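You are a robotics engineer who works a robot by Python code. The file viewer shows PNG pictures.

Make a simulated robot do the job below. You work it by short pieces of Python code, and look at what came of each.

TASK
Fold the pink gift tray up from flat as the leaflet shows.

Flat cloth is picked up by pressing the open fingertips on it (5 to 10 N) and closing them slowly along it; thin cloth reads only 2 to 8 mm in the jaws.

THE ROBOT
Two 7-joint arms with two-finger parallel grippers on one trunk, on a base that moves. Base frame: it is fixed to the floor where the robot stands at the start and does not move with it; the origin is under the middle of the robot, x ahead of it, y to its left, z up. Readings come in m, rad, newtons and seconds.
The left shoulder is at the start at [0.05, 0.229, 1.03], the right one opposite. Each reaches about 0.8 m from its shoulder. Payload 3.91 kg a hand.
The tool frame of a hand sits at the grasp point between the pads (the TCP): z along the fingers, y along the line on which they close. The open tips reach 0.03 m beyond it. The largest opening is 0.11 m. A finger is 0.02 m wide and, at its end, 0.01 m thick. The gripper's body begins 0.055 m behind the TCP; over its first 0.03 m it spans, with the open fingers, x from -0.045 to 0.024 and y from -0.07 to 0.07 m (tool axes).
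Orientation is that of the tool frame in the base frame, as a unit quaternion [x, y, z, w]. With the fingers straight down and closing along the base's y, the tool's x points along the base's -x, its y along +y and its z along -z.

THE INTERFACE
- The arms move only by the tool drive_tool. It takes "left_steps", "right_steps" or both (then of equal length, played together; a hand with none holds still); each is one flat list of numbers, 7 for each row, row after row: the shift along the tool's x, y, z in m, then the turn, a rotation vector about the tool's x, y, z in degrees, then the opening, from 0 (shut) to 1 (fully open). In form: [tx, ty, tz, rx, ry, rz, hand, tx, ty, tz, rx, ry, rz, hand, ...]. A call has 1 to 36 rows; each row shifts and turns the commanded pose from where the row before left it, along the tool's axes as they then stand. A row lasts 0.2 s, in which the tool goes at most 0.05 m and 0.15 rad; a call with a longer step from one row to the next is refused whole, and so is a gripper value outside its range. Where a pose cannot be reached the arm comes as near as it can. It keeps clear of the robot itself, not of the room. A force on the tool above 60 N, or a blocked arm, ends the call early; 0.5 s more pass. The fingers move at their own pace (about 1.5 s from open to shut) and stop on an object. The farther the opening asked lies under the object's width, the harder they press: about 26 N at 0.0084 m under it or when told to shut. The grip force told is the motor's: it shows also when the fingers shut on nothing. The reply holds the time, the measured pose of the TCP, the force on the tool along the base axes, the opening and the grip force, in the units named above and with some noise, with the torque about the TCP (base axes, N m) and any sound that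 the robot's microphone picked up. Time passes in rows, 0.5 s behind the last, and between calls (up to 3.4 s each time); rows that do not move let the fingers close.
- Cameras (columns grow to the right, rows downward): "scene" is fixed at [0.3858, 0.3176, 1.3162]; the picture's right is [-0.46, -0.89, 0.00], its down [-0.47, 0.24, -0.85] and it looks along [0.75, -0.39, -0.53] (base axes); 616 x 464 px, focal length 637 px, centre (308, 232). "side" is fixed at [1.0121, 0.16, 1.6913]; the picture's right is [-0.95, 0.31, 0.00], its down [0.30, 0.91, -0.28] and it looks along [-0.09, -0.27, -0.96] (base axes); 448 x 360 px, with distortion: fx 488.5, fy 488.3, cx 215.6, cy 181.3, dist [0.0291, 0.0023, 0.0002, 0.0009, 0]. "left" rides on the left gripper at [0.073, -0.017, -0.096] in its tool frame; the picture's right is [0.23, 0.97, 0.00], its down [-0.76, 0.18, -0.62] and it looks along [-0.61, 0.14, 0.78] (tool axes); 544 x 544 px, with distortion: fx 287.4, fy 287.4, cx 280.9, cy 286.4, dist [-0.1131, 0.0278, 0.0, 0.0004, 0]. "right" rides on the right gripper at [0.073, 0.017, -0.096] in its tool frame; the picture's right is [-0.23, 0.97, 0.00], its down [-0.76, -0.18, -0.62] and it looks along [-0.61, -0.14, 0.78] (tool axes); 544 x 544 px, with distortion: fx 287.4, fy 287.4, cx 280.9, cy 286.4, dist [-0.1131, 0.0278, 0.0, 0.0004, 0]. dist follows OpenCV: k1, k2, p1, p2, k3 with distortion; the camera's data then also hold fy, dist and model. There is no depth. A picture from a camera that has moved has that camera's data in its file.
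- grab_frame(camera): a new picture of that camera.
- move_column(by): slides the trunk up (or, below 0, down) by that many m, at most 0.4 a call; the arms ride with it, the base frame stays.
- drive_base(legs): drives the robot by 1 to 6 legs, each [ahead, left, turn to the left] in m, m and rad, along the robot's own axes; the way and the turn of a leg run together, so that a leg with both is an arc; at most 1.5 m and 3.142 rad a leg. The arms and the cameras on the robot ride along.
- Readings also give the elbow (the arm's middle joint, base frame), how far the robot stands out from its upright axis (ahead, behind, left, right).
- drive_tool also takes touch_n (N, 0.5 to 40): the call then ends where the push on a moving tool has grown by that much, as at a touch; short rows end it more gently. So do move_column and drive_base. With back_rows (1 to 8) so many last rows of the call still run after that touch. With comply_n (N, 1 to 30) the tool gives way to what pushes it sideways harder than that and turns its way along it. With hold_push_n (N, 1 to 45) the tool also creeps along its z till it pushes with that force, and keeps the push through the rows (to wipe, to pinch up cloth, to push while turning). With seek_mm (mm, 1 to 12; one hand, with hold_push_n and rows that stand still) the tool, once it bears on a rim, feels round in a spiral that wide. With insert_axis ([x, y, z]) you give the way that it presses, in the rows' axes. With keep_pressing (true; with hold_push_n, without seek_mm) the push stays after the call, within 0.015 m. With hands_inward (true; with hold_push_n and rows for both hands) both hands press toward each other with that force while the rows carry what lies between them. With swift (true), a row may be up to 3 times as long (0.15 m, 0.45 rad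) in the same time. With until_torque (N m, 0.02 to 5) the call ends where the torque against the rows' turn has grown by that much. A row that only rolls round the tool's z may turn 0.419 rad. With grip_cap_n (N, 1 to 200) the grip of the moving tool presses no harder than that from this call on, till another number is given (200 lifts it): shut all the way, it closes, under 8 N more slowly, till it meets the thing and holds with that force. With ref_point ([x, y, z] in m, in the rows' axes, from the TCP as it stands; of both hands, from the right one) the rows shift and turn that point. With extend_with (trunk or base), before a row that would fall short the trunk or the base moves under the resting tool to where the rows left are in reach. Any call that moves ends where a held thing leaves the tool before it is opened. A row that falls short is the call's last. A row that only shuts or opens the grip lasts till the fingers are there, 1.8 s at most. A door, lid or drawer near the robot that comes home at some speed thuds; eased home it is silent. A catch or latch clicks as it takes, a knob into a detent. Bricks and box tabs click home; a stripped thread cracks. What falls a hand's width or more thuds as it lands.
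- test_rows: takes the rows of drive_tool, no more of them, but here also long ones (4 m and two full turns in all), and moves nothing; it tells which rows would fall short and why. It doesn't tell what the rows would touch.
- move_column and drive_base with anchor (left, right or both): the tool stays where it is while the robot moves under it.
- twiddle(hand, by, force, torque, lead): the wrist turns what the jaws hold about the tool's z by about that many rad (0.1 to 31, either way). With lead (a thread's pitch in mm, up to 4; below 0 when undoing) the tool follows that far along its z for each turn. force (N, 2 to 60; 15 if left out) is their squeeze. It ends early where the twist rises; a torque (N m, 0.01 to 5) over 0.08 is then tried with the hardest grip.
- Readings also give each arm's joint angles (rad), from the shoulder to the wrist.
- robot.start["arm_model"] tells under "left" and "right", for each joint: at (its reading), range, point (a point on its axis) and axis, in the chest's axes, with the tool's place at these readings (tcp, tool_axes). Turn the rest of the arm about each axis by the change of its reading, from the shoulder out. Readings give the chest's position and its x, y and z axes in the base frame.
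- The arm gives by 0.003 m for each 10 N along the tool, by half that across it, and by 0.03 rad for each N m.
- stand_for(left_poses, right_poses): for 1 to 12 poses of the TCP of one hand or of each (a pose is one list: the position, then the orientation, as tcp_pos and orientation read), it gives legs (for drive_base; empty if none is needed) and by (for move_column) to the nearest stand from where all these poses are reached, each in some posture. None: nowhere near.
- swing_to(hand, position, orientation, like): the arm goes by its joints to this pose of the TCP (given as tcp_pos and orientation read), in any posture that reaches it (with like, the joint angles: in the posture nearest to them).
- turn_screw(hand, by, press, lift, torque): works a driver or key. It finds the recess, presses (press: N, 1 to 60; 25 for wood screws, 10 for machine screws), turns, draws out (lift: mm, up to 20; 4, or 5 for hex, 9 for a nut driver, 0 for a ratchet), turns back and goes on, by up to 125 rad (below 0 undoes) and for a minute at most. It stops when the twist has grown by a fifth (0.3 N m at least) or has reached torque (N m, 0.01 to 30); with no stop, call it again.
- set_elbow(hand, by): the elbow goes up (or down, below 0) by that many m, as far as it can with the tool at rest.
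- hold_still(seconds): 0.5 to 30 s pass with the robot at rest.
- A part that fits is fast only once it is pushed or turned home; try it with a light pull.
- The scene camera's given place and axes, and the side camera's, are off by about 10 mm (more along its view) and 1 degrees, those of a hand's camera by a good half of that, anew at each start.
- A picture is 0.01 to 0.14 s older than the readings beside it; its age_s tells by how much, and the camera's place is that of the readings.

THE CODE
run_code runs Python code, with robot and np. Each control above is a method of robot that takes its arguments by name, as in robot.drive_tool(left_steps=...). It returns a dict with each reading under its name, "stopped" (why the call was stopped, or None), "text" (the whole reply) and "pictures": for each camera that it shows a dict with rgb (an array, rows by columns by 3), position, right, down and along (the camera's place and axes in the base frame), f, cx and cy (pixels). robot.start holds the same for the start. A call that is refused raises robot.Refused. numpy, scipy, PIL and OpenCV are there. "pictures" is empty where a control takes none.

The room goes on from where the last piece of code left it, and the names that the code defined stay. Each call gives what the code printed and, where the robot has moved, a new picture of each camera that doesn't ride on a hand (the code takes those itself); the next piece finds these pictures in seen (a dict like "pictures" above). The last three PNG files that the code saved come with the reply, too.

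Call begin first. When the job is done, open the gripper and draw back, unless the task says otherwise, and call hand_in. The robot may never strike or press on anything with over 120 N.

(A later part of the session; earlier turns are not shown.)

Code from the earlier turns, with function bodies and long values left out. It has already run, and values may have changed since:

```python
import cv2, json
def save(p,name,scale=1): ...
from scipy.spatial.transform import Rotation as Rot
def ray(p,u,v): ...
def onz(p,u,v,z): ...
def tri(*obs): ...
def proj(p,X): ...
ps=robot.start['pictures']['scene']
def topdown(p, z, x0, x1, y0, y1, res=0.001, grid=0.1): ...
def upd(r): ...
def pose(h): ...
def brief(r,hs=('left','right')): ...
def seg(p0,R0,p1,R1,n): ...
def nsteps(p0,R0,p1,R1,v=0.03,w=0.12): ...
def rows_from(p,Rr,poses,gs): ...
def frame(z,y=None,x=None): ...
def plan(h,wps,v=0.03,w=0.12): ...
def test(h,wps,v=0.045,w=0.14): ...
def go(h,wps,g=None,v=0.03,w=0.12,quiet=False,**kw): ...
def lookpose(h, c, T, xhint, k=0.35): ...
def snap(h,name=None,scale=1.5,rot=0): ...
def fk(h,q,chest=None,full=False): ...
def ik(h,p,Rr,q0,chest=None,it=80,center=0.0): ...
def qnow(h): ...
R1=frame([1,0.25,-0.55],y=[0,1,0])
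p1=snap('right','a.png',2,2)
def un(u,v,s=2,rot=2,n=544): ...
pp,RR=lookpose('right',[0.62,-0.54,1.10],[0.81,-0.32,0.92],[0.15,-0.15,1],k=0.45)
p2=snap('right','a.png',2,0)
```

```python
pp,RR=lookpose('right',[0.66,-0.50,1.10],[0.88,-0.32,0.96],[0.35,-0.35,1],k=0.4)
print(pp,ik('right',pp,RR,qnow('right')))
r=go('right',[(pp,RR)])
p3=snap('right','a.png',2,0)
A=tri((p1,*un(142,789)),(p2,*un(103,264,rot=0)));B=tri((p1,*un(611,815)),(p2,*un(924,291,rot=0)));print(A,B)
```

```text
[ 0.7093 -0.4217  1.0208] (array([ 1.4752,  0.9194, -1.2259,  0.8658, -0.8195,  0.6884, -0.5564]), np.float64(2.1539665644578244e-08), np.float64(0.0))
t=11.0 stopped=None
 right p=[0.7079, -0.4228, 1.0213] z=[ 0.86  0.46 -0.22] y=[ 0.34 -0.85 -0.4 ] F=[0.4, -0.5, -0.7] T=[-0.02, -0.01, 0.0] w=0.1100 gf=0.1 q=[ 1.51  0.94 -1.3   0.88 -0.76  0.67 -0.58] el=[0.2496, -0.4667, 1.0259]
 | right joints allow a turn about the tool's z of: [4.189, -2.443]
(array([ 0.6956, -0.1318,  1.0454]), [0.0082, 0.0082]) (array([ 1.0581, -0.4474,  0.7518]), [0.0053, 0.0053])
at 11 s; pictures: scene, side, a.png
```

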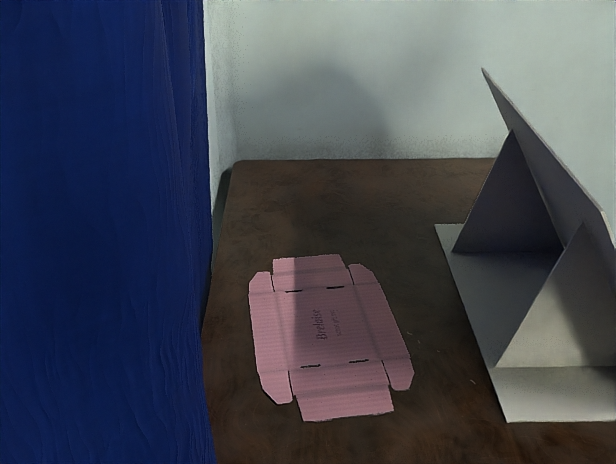

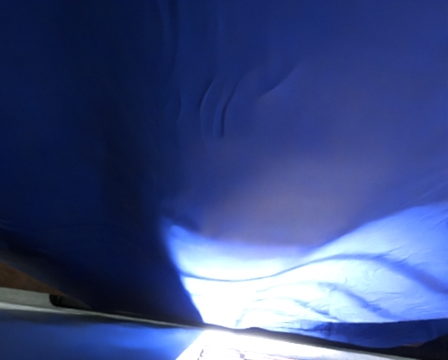

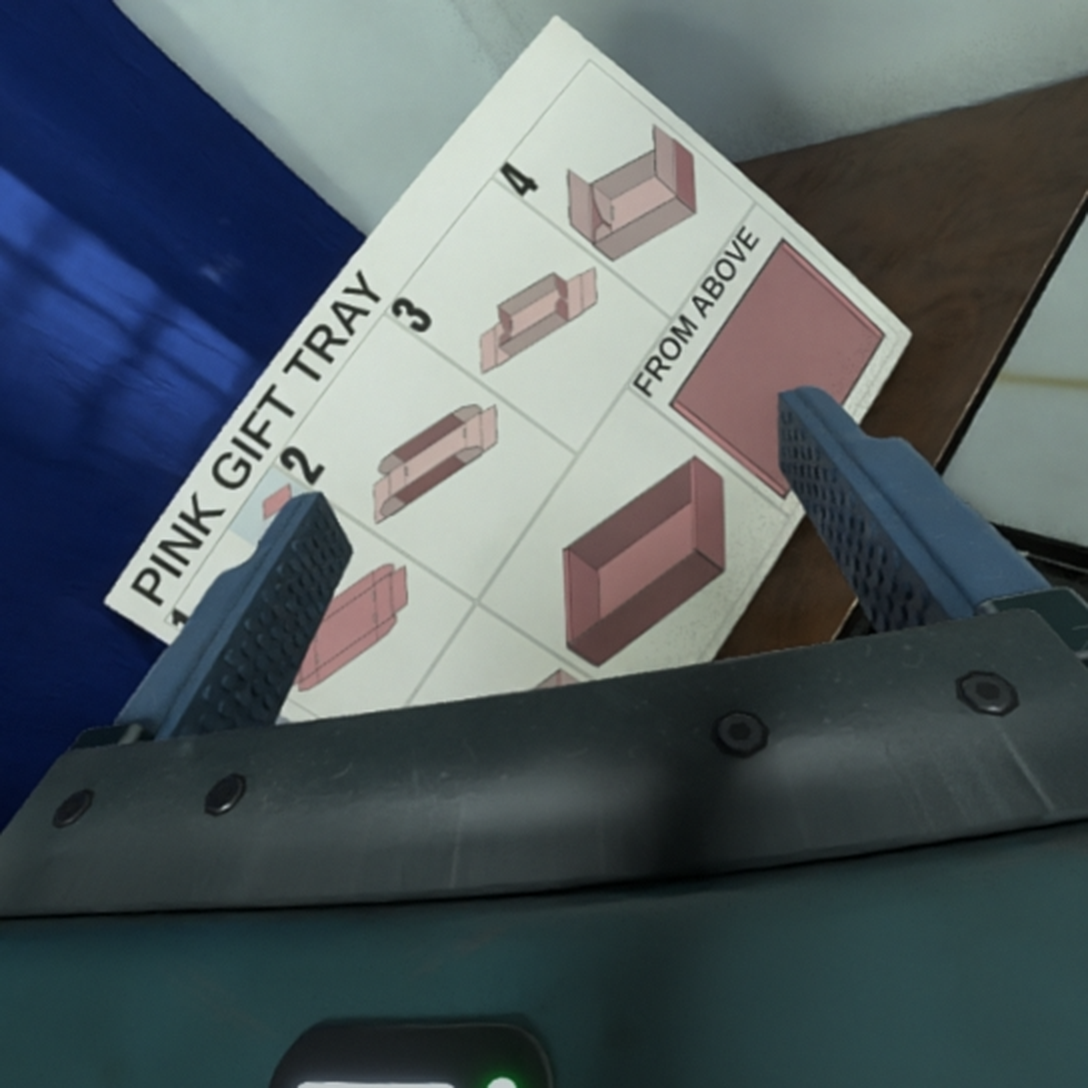

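```python
def nrm(p,u,v):
    o,d=ray(p,u,v);c=np.array([d@p['right'],d@p['down'],d@p['along']]);return c[:2]/c[2]
def rectify(p,src,dst,size):
    H,_=cv2.findHomography(np.array(dst,float),np.array([nrm(p,*s) for s in src]))
    X,Y=np.meshgrid(np.arange(size[0]),np.arange(size[1]));Q=np.stack([X.ravel(),Y.ravel(),np.ones(X.size)],1)@H.T;Q=Q/Q[:,2:]
    P=np.array(p['position'])+Q[:,:1]*p['right']+Q[:,1:2]*p['down']+p['along']
    uv=proj(p,P).astype(np.float32)
    return cv2.remap(p['rgb'],uv[:,0].reshape(X.shape),uv[:,1].reshape(X.shape),cv2.INTER_CUBIC)
W,H=1680,1188
src=[un(103,264,rot=0),un(924,291,rot=0),un(450,650,rot=0),un(445,383,rot=0)]
im2=rectify(p2,src,[(0,0),(W,H),(0,H),(W*0.267,H*0.56)],(W,H))
src=[un(105,602,rot=0),un(556,16,rot=0),un(911,332,rot=0),un(477,602,rot=0)]
im3=rectify(p3,src,[(0,0),(W,0),(W,H),(W*0.267,H*0.56)],(W,H))
save(im2,'a.png');save(im3,'b.png')
```

```text
at 11 s; pictures: a.png, b.png
```

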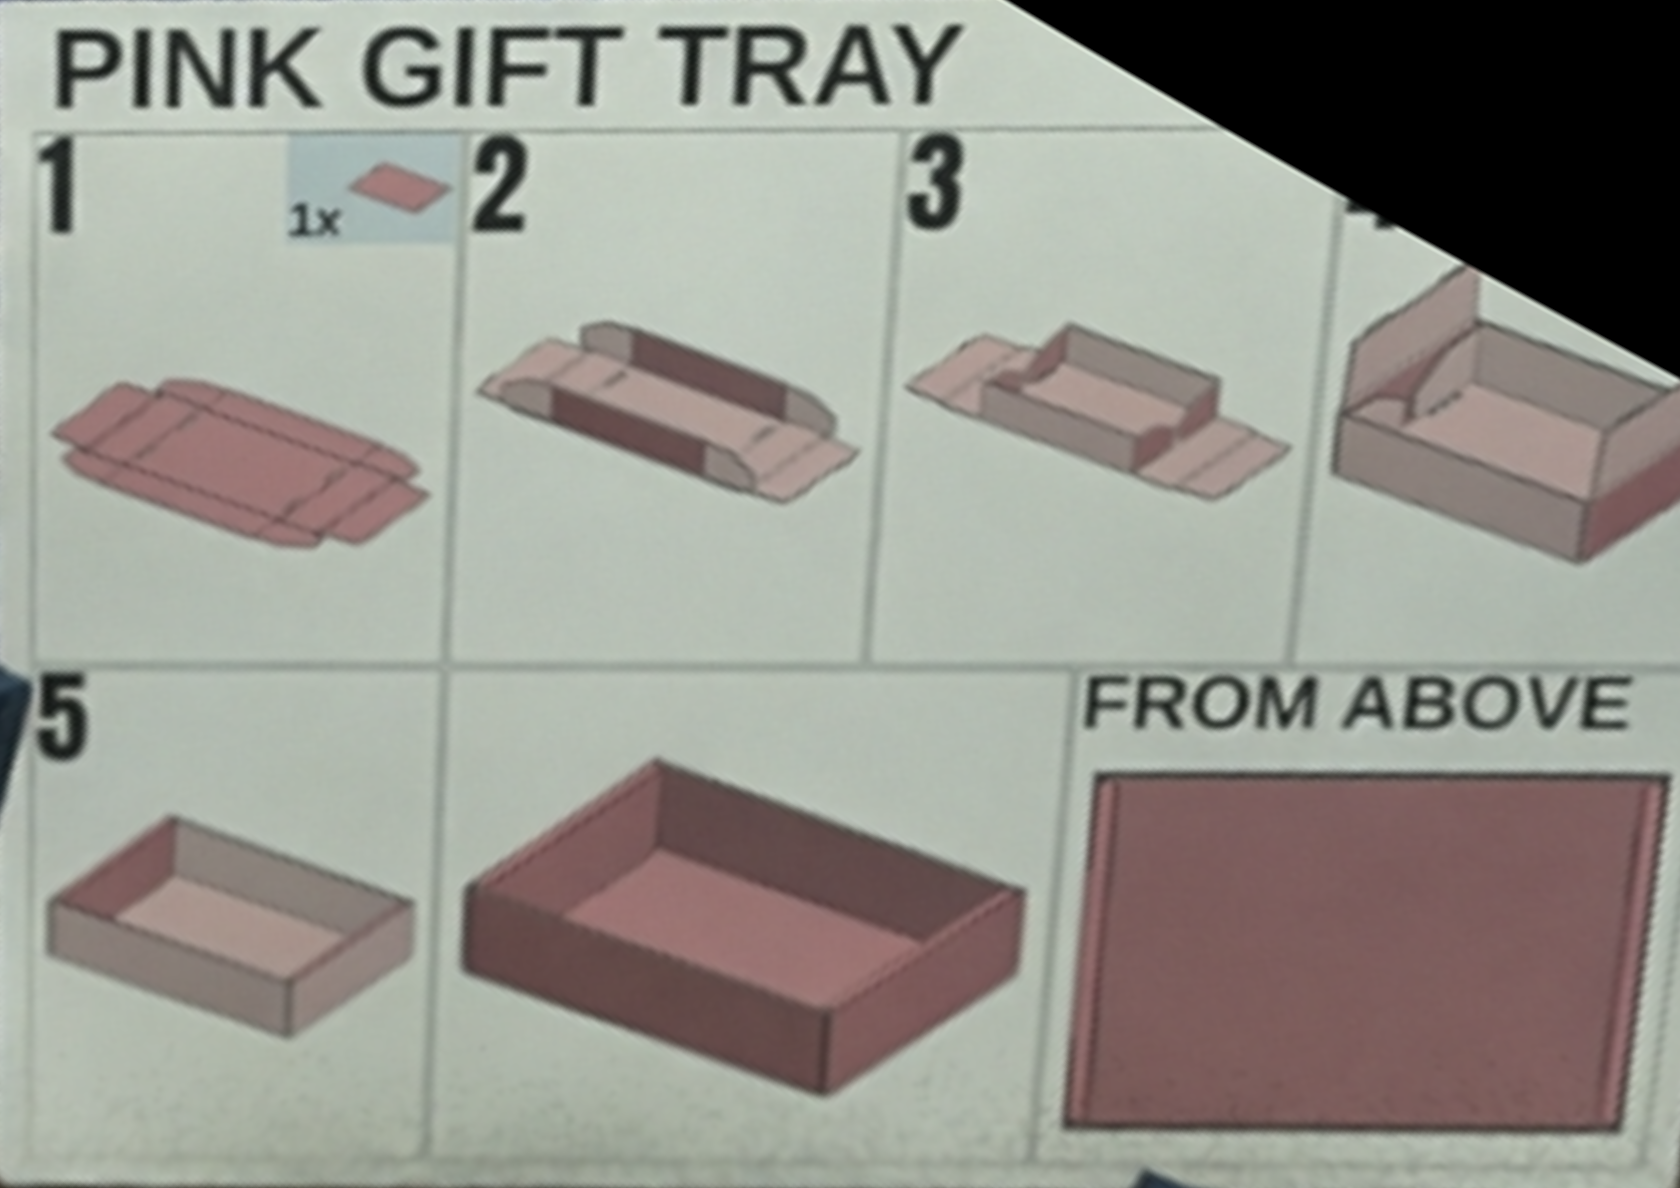

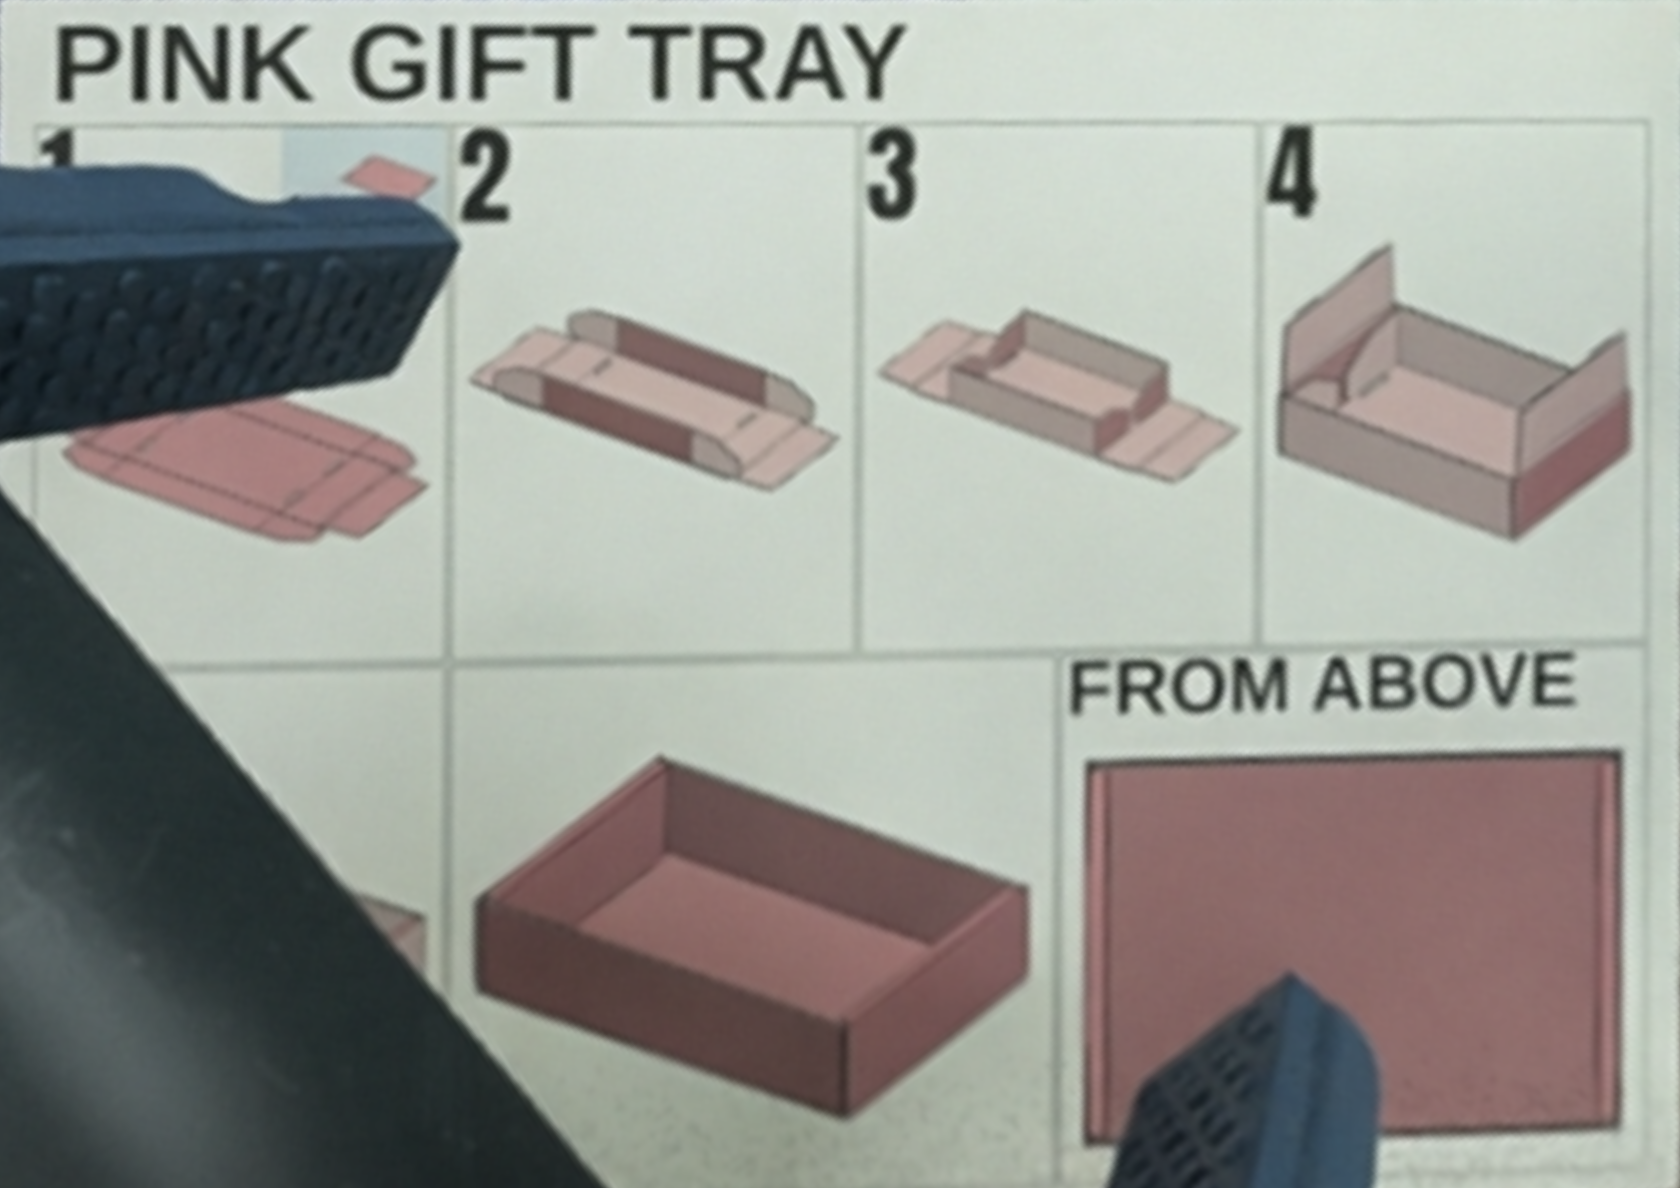

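```python
pp,RR=lookpose('right',[0.35,-0.42,1.25],[0.6,0.3,0.95],[0.2,-0.1,1],k=0.35)
print(pp,ik('right',pp,RR,qnow('right')))
wps=[([0.58,-0.48,1.10],None),(pp,RR)]
test('right',wps)
r=go('right',wps)
p4=snap('right','a.png',2,0)
```

```text
[ 0.3641 -0.3244  1.1759] (array([ 1.5775,  1.7276, -1.0344,  1.9224, -0.2745,  0.9879, -0.6757]), np.float64(7.634401202570563e-09), np.float64(0.0))
every row is in reach
t=14.6 stopped=None
 right p=[0.3626, -0.3207, 1.1799] z=[ 0.47  0.88 -0.07] y=[ 0.85 -0.47 -0.22] F=[0.3, -0.1, 0.5] T=[0.0, -0.01, 0.0] w=0.1100 gf=0.1 q=[ 1.67  1.71 -1.1   1.93 -0.31  0.98 -0.62] el=[0.0221, -0.539, 1.0337]
 | right joints allow a turn about the tool's z of: [4.538, -2.443]
at 15 s; pictures: scene, side, a.png
```

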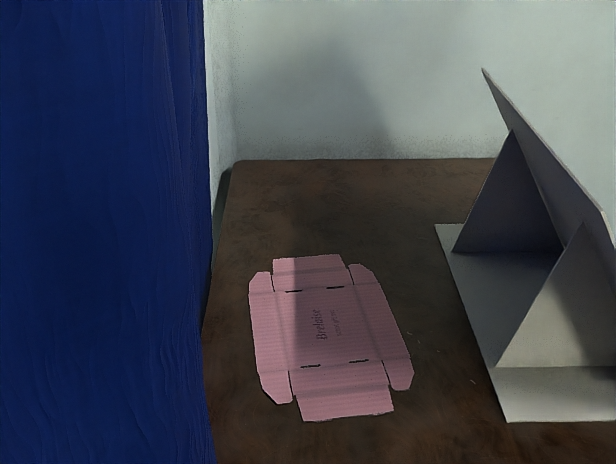

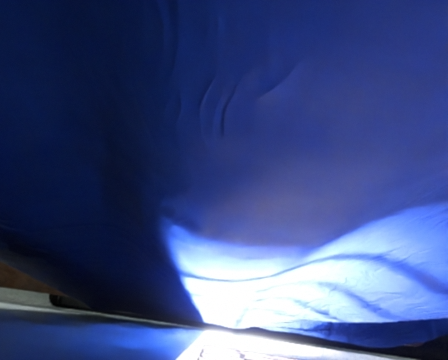

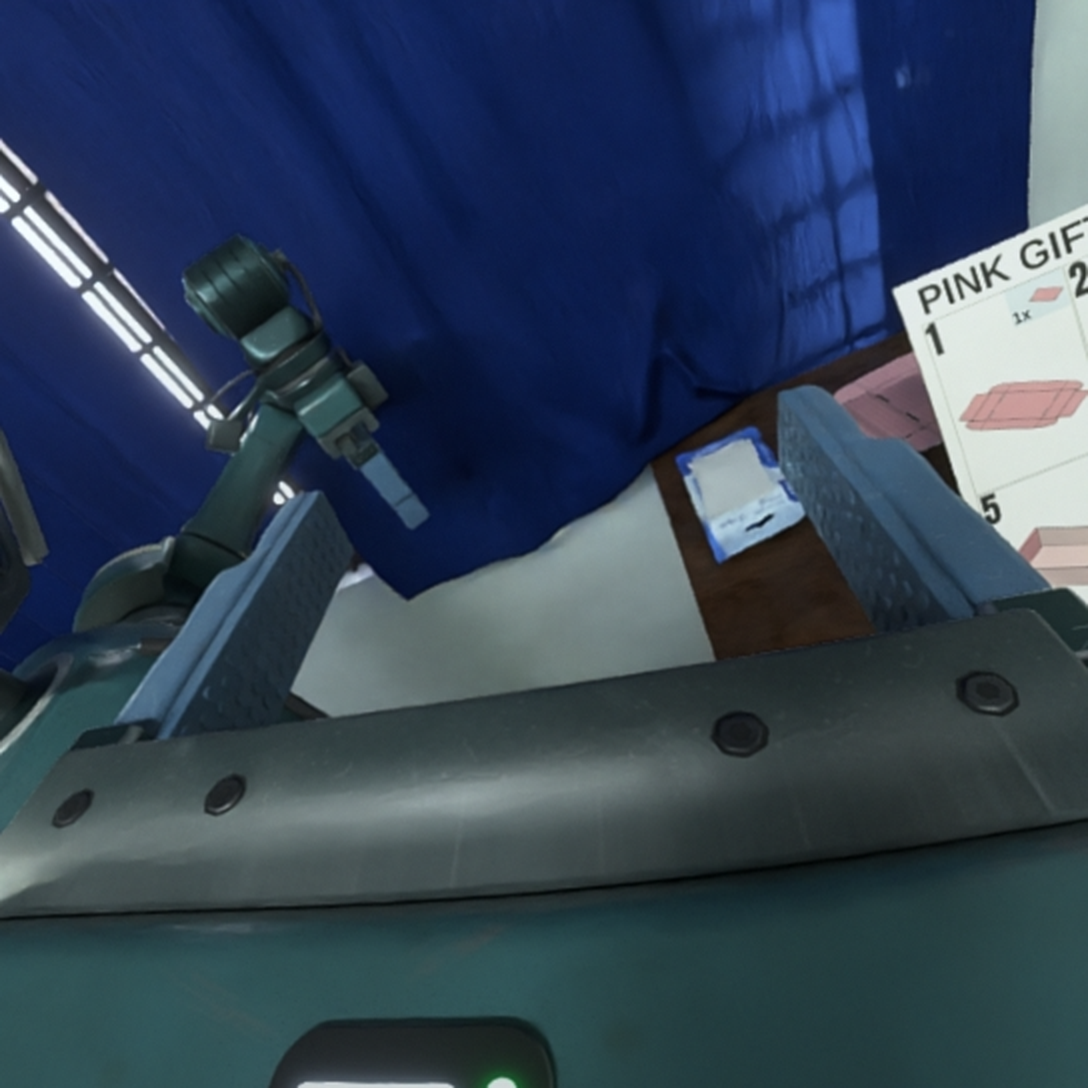

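```python
pp,RR=lookpose('right',[0.30,-0.45,1.10],[0.35,-0.05,0.3],[0.3,0.6,1],k=0.35)
print(pp,ik('right',pp,RR,qnow('right')))
test('right',[(pp,RR)])
r=go('right',[(pp,RR)])
p5=snap('right','a.png',2,0)
save(topdown(p5,0.0,-0.3,1.3,-0.8,0.8,0.002),'b.png')
```

```text
[ 0.2854 -0.4269  0.9813] (array([ 1.549 ,  1.9505, -1.2765,  1.8973, -0.7284,  1.5537, -1.1255]), np.float64(3.5422059087411715e-10), np.float64(0.0))
every row is in reach
t=16.6 stopped=None
 right p=[0.285, -0.4282, 0.9782] z=[ 0.23  0.67 -0.7 ] y=[ 0.93 -0.37 -0.04] F=[-1.3, 0.0, -0.4] T=[0.0, -0.01, -0.01] w=0.1100 gf=0.0 q=[ 1.57  1.95 -1.29  1.9  -0.73  1.56 -1.12] el=[-0.0472, -0.522, 1.0335]
 | right joints allow a turn about the tool's z of: [5.061, -1.92]
at 17 s; pictures: scene, side, a.png, b.png
```

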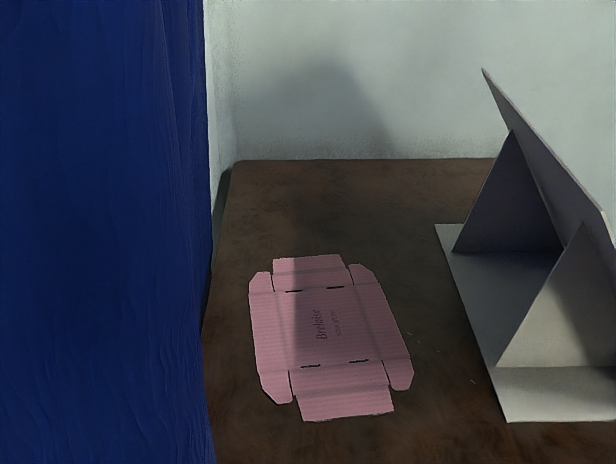

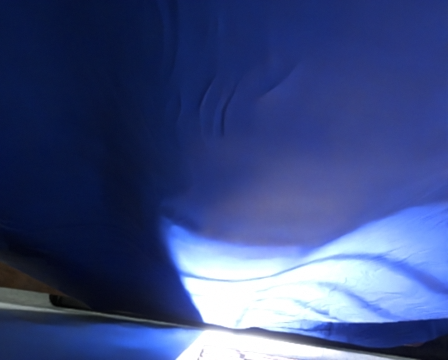

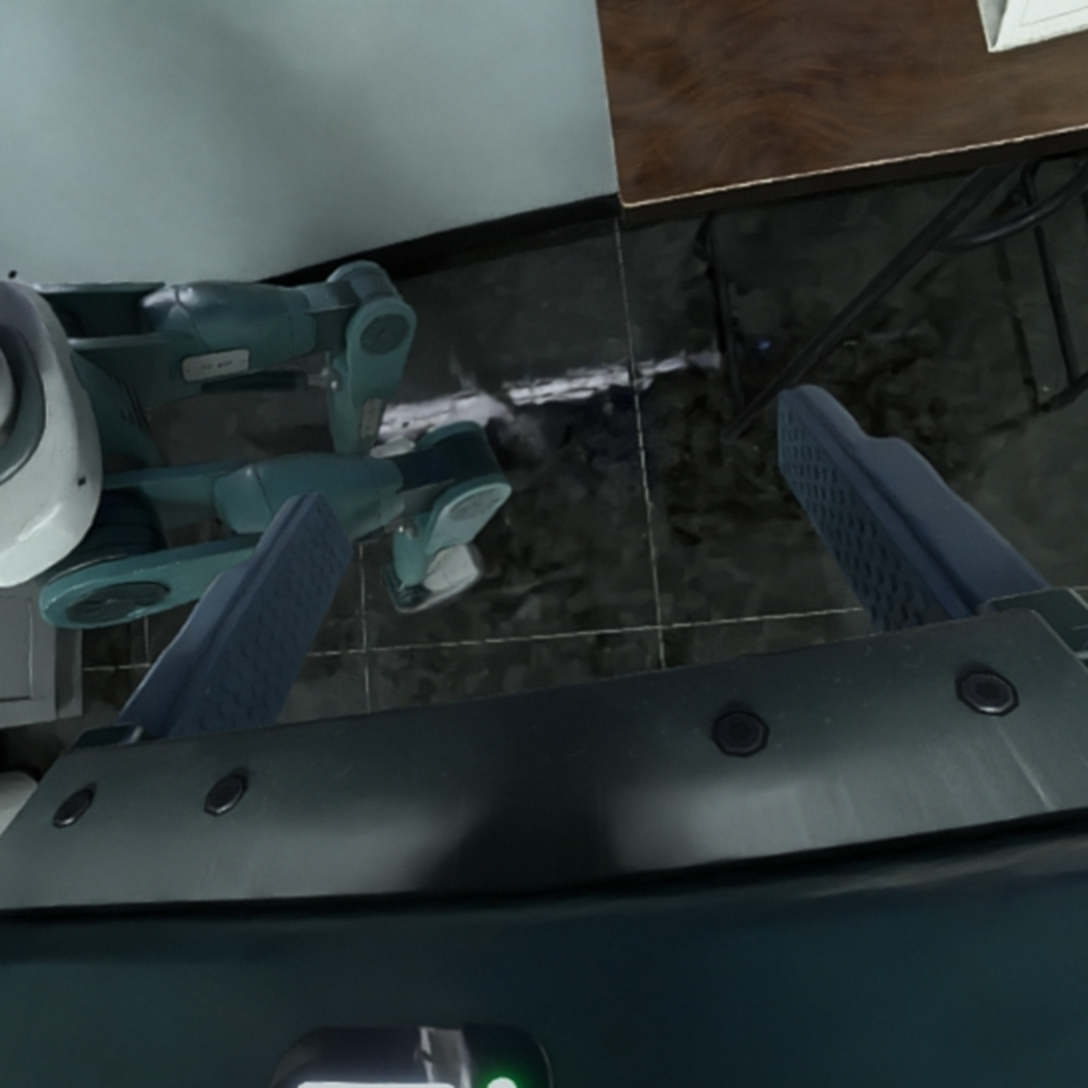

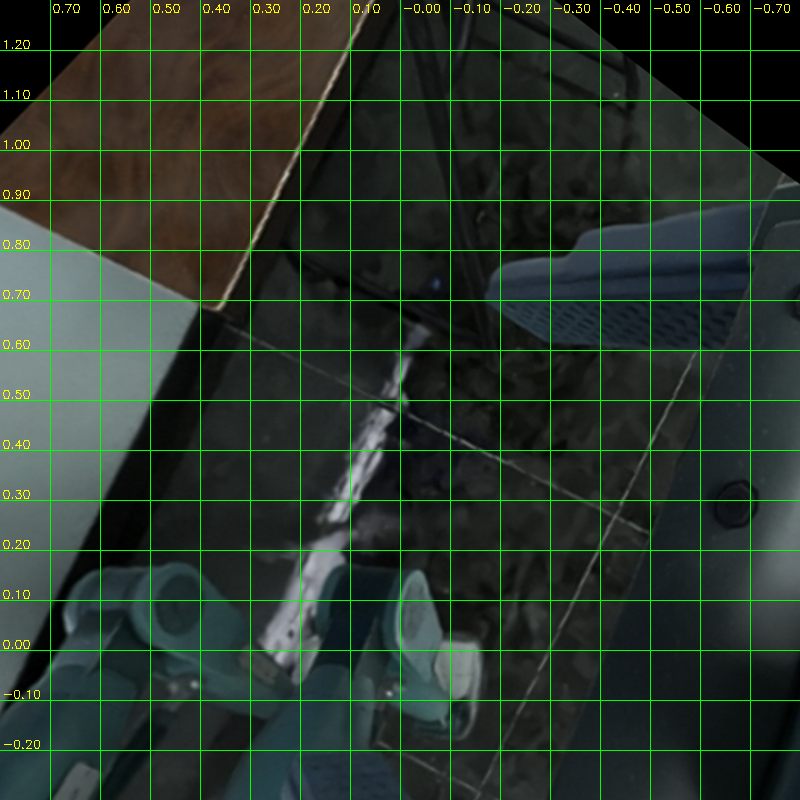

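```python
r=upd(robot.move_column(by=0.15));brief(r)
print(r['text'])
pp,RR=lookpose('left',[0.58,0.06,1.12],[0.93,0.01,0.78],[0,0,1],k=0.35)
for q0 in ([0.8,0.1,0,1.2,0,-0.5,0],[0.8,0.1,0,1.2,0,-0.5,-2.9],[0.8,0.1,0,1.2,2.5,0.5,0],[0.8,0.1,-0.5,1.2,0.5,-0.5,2.9],qnow('left')):
    q,e1,e2=ik('left',pp,RR,q0,center=0.1);print(q,round(e1,4),round(e2,4),fk('left',q,full=True)[2][3])
print(pp,RR.as_matrix())
```

```text
t=19.0 stopped=None
 left p=[0.3349, 0.1118, 1.2049] z=[ 0. -0. -1.] y=[-0.  1. -0.] F=[0.2, 0.5, 0.5] T=[0.01, -0.04, 0.0] w=0.1101 gf=0.1 q=[ 1.85  0.56 -1.13  1.95  2.04 -2.    1.54] el=[0.3109, 0.379, 1.2575]
 right p=[0.2861, -0.4294, 1.1273] z=[ 0.23  0.67 -0.7 ] y=[ 0.93 -0.36 -0.04] F=[-0.1, -0.5, -0.6] T=[0.0, -0.01, -0.02] w=0.1100 gf=0.1 q=[ 1.58  1.95 -1.31  1.9  -0.74  1.56 -1.12] el=[-0.0462, -0.5244, 1.1797]
t: 19.0
left_tcp_pos: [0.3349, 0.1118, 1.2049]
left_orientation: [-0.001, 1.0, -0.001, 0.0]
left_contact_force: [0.2, 0.5, 0.5]
left_ft_torque: [0.01, -0.04, 0.0]
left_grip_width: 0.1101
left_grasp_force: 0.1
left_joint angles: [1.847, 0.564, -1.133, 1.948, 2.044, -2.0, 1.545]
left_elbow: [0.3109, 0.379, 1.2575]
right_tcp_pos: [0.2861, -0.4294, 1.1273]
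right_orientation: [0.766, 0.514, 0.307, -0.233]
right_contact_force: [-0.1, -0.5, -0.6]
right_ft_torque: [0.0, -0.01, -0.02]
right_grip_width: 0.11
right_grasp_force: 0.1
right_joint angles: [1.583, 1.948, -1.306, 1.897, -0.738, 1.557, -1.122]
right_elbow: [-0.0462, -0.5244, 1.1797]
trunk travel left (down, up): [-0.396, 0.107]
robot x, y, heading: [-0.002, -0.0051, -0.001]
stands out: [0.386, 0.295, 0.447, 0.606]
chest position: [0.0006, -0.0006, 1.1766]
chest axes: [[1.0, 0.0, -0.0001], [0.0, 1.0, 0.0001], [0.0001, -0.0001, 1.0]]
[ 1.3093  0.3794 -1.4906  1.5872  0.2221 -1.1782 -1.7819] 0.0 0.0 [0.3363 0.3247 1.1018]
[ 1.0417  0.3122 -1.1326  1.5871  0.0684 -1.2174 -2.0675] 0.0 0.0 [0.3144 0.3064 1.0322]
[ 0.5751 -0.2105 -0.3526  1.5868  2.7979  1.1125  0.2957] 0.0 0.0001 [0.2304 0.1569 0.9336]
[ 0.5056 -0.4014 -0.0756  1.6346 -0.2864 -1.0206  3.002 ] 0.0186 0.0925 [0.2059 0.1059 0.9371]
[ 0.5056 -0.4014 -0.0756  1.6346 -0.2864 -1.0206  3.002 ] 0.0186 0.0925 [0.2059 0.1059 0.9371]
[0.6353 0.0424 1.0129] [[ 0.4168 -0.0719  0.9062]
 [-0.0595 -0.9969 -0.0517]
 [ 0.9071 -0.0324 -0.4197]]
at 19 s; pictures: scene, side
```

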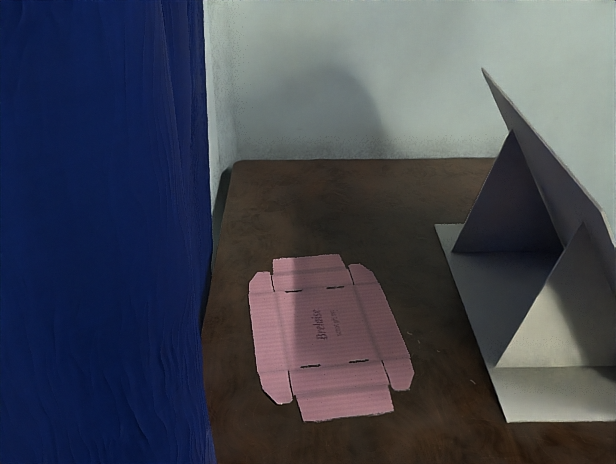

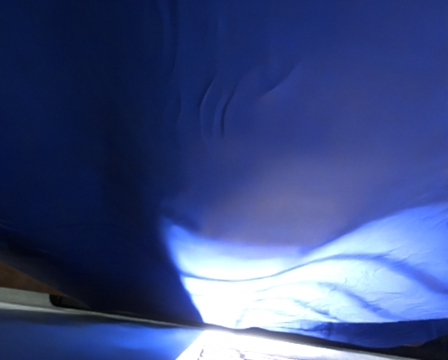

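```python
C0=np.array([0.405,-0.22,0]);th=np.radians(-26);U=np.array([np.cos(th),np.sin(th),0]);V=np.array([-np.sin(th),np.cos(th),0]);Z=np.array([0,0,1.])
def uv(p): p=np.array(p)-C0;return np.array([p@U,p@V,p[2]]).round(4)
def W_(u,v,z): return C0+u*U+v*V+z*Z
wps=[([0.50,0.05,1.04],frame([0.4,-0.1,-1],y=[0,1,0]))]
test('left',wps)
r=go('left',wps);print(uv(r['left_elbow']))
p6=snap('left','a.png',2,2)
```

```text
every row is in reach
t=21.6 stopped=None
 left p=[0.5002, 0.05, 1.0405] z=[ 0.37 -0.09 -0.93] y=[ 0.04  1.   -0.08] F=[-0.3, -0.1, 0.5] T=[-0.01, 0.0, -0.04] w=0.1101 gf=0.0 q=[ 1.67  0.47 -1.57  1.78  1.33 -1.41  1.31] el=[0.3319, 0.3525, 1.2071]
 | left joints allow a turn about the tool's z of: [4.363, -1.745]
[-0.3167  0.4825  1.2071]
at 22 s; pictures: scene, side, a.png
```

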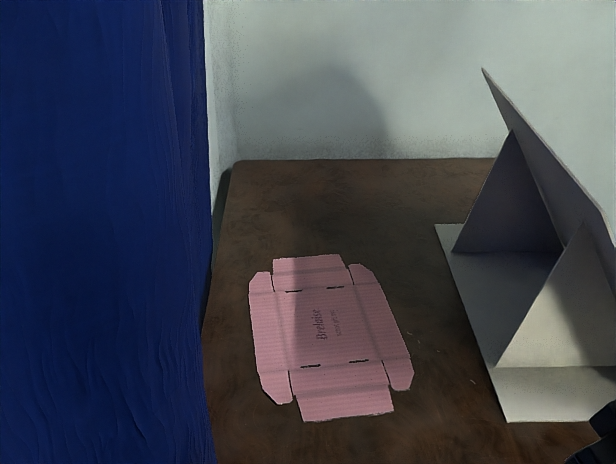

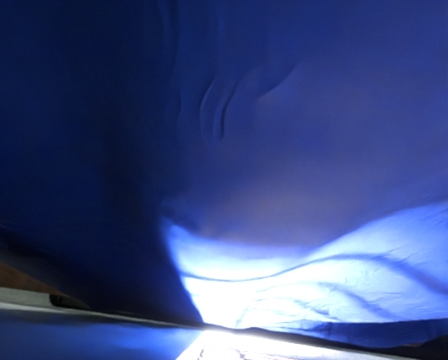

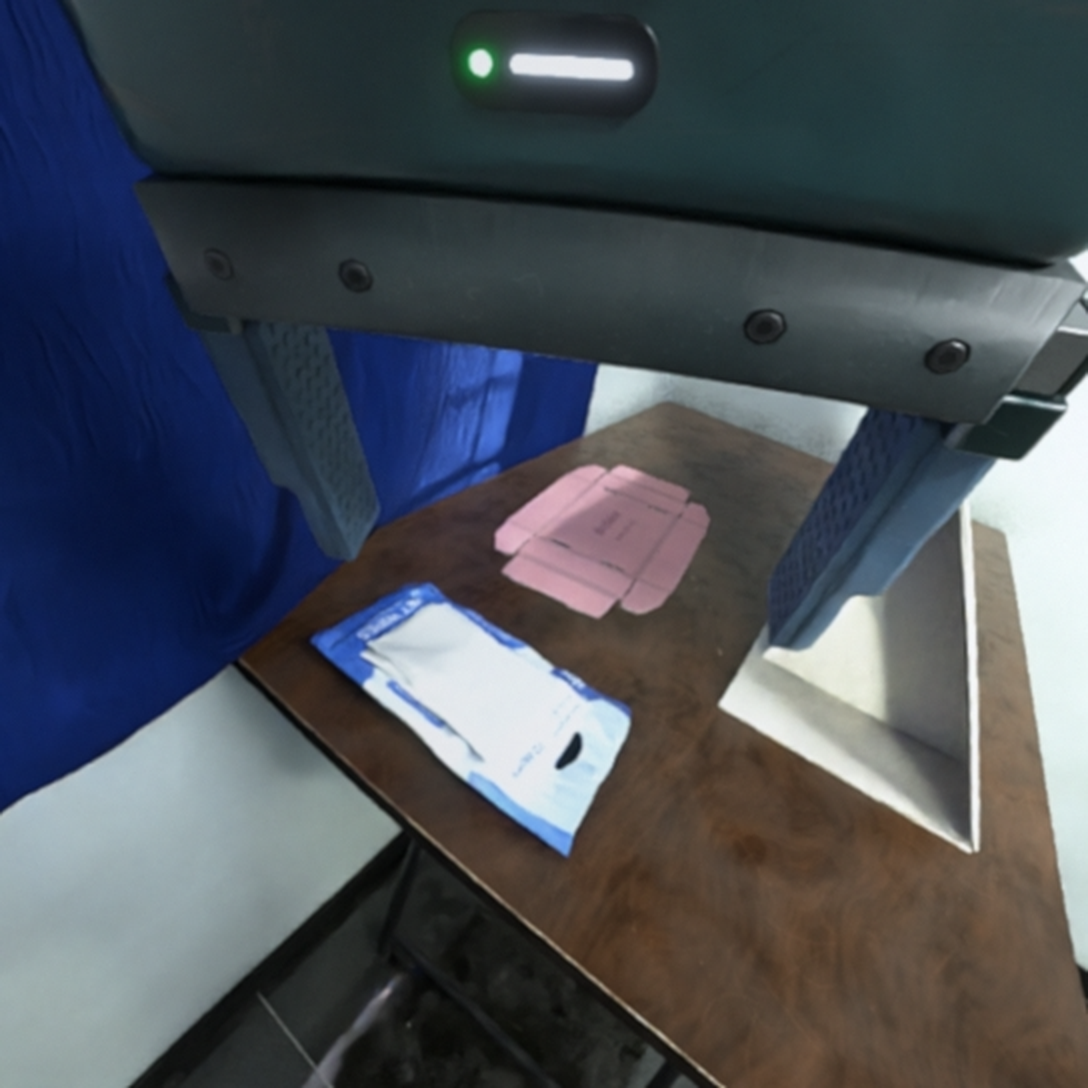

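```python
r=upd(robot.set_elbow(hand='left',by=-0.15));brief(r,('left',));print(uv(r['left_elbow']))
r=upd(robot.drive_base(legs=[[0.2,-0.03,0]]));brief(r);print(r['robot x, y, heading'],r['stands out'],uv(r['left_elbow']))
p7=snap('left','a.png',2,2)
```

```text
t=23.6 stopped=None
 left p=[0.5006, 0.0497, 1.0404] z=[ 0.37 -0.1  -0.93] y=[ 0.04  1.   -0.09] F=[0.0, 0.3, 1.1] T=[0.01, 0.0, 0.0] w=0.1101 gf=0.0 q=[ 1.12  0.28 -0.89  1.78  0.85 -1.91  1.05] el=[0.3278, 0.299, 1.0569]
[-0.2969  0.4326  1.0569]
t=25.7 stopped=None
 left p=[0.6974, 0.0252, 1.0399] z=[ 0.37 -0.09 -0.93] y=[ 0.03  1.   -0.09] F=[0.3, -0.6, 0.8] T=[0.01, -0.01, 0.01] w=0.1101 gf=0.2 q=[ 1.12  0.28 -0.89  1.78  0.85 -1.91  1.05] el=[0.5238, 0.2737, 1.0594]
 right p=[0.4868, -0.4556, 1.1278] z=[ 0.23  0.67 -0.71] y=[ 0.93 -0.36 -0.04] F=[0.3, -0.7, -0.1] T=[0.02, 0.0, -0.04] w=0.1100 gf=0.0 q=[ 1.57  1.95 -1.3   1.9  -0.74  1.56 -1.12] el=[0.1543, -0.5535, 1.182]
[0.197, -0.0283, 0.007] [0.523, 0.295, 0.367, 0.605] [-0.1096  0.4958  1.0594]
at 26 s; pictures: scene, side, a.png
```

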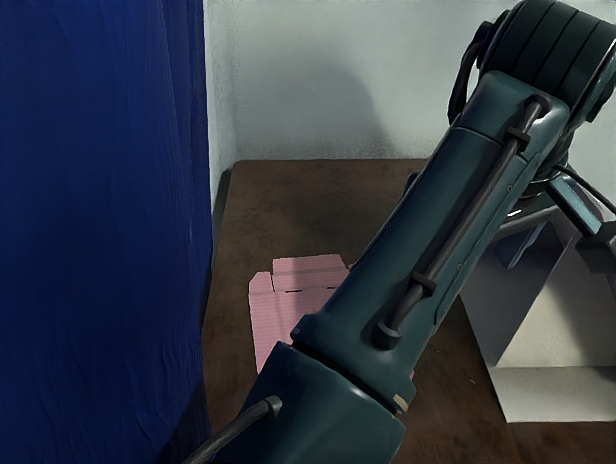

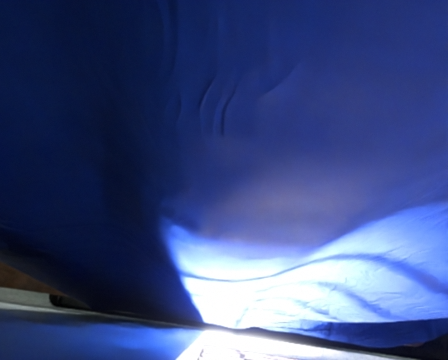

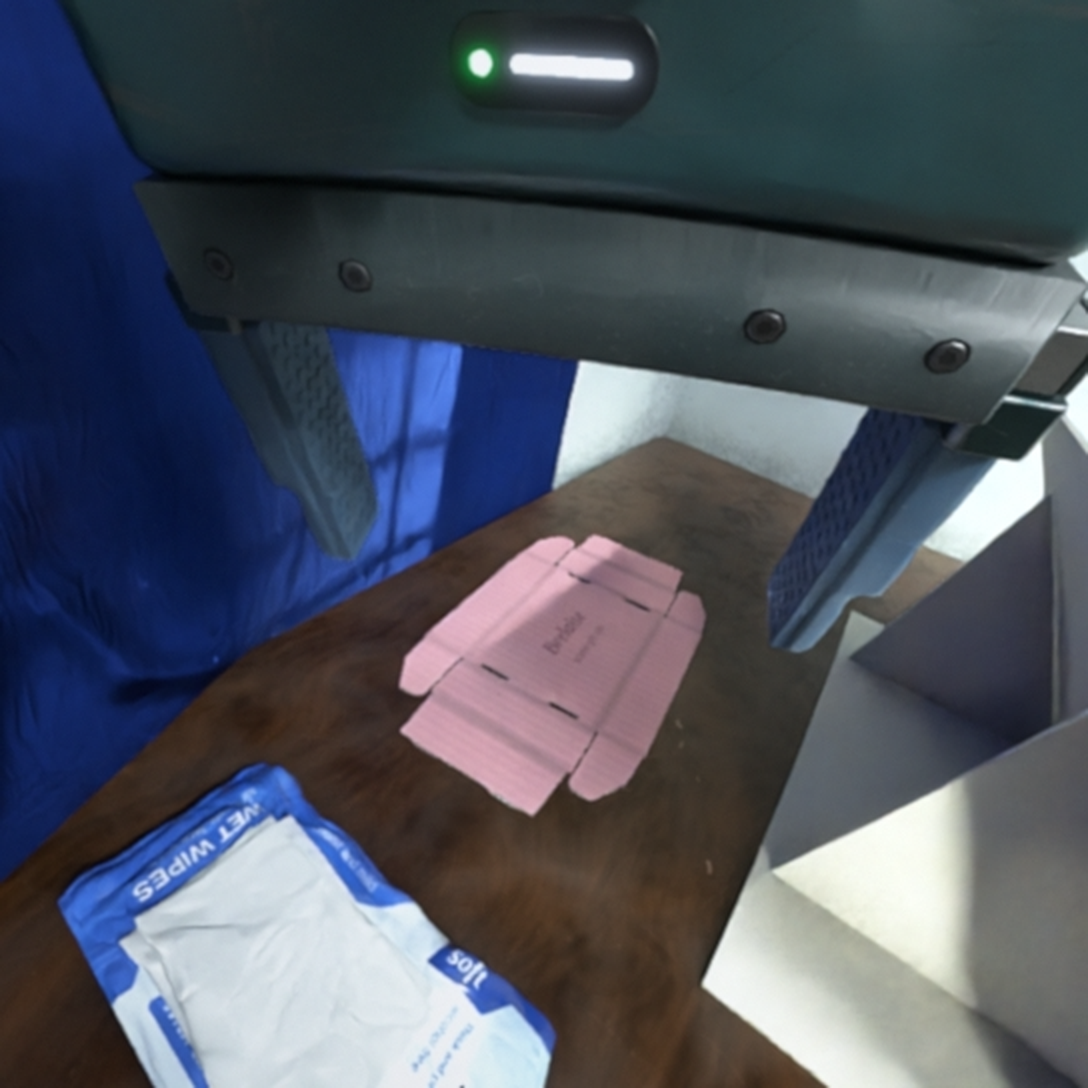

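```python
Rd=frame([0.25,-0.1,-1],y=V)
wps=[([0.80,0.05,0.90],Rd)]
test('left',wps)
r=go('left',wps);print(uv(r['left_elbow']))
p8=snap('left','a.png',2,2)
wps=[([0.80,0.05,0.85],frame([0.45,-0.15,-1],y=V))]
r=go('left',wps);print(uv(r['left_elbow']))
p9=snap('left','b.png',2,2)
```

```text
every row is in reach
t=27.6 stopped=None
 left p=[0.7997, 0.0487, 0.9027] z=[ 0.24 -0.1  -0.97] y=[0.43 0.9  0.02] F=[0.2, 0.5, -0.1] T=[0.0, 0.0, 0.01] w=0.1101 gf=0.0 q=[ 1.13  0.24 -1.07  1.15  0.92 -1.46  0.3 ] el=[0.5249, 0.2583, 1.0523]
 | left joints allow a turn about the tool's z of: [3.316, -3.316]
[-0.1019  0.4825  1.0523]
t=28.5 stopped=None
 left p=[0.8006, 0.0507, 0.851] z=[ 0.41 -0.13 -0.9 ] y=[0.41 0.91 0.06] F=[0.2, -1.0, -0.7] T=[-0.01, -0.02, 0.03] w=0.1101 gf=0.1 q=[ 0.99  0.3  -1.11  1.25  0.75 -1.23  0.39] el=[0.501, 0.2782, 1.0206]
 | left joints allow a turn about the tool's z of: [3.665, -3.316]
[-0.1321  0.4899  1.0206]
at 28 s; pictures: scene, side, a.png, b.png
```

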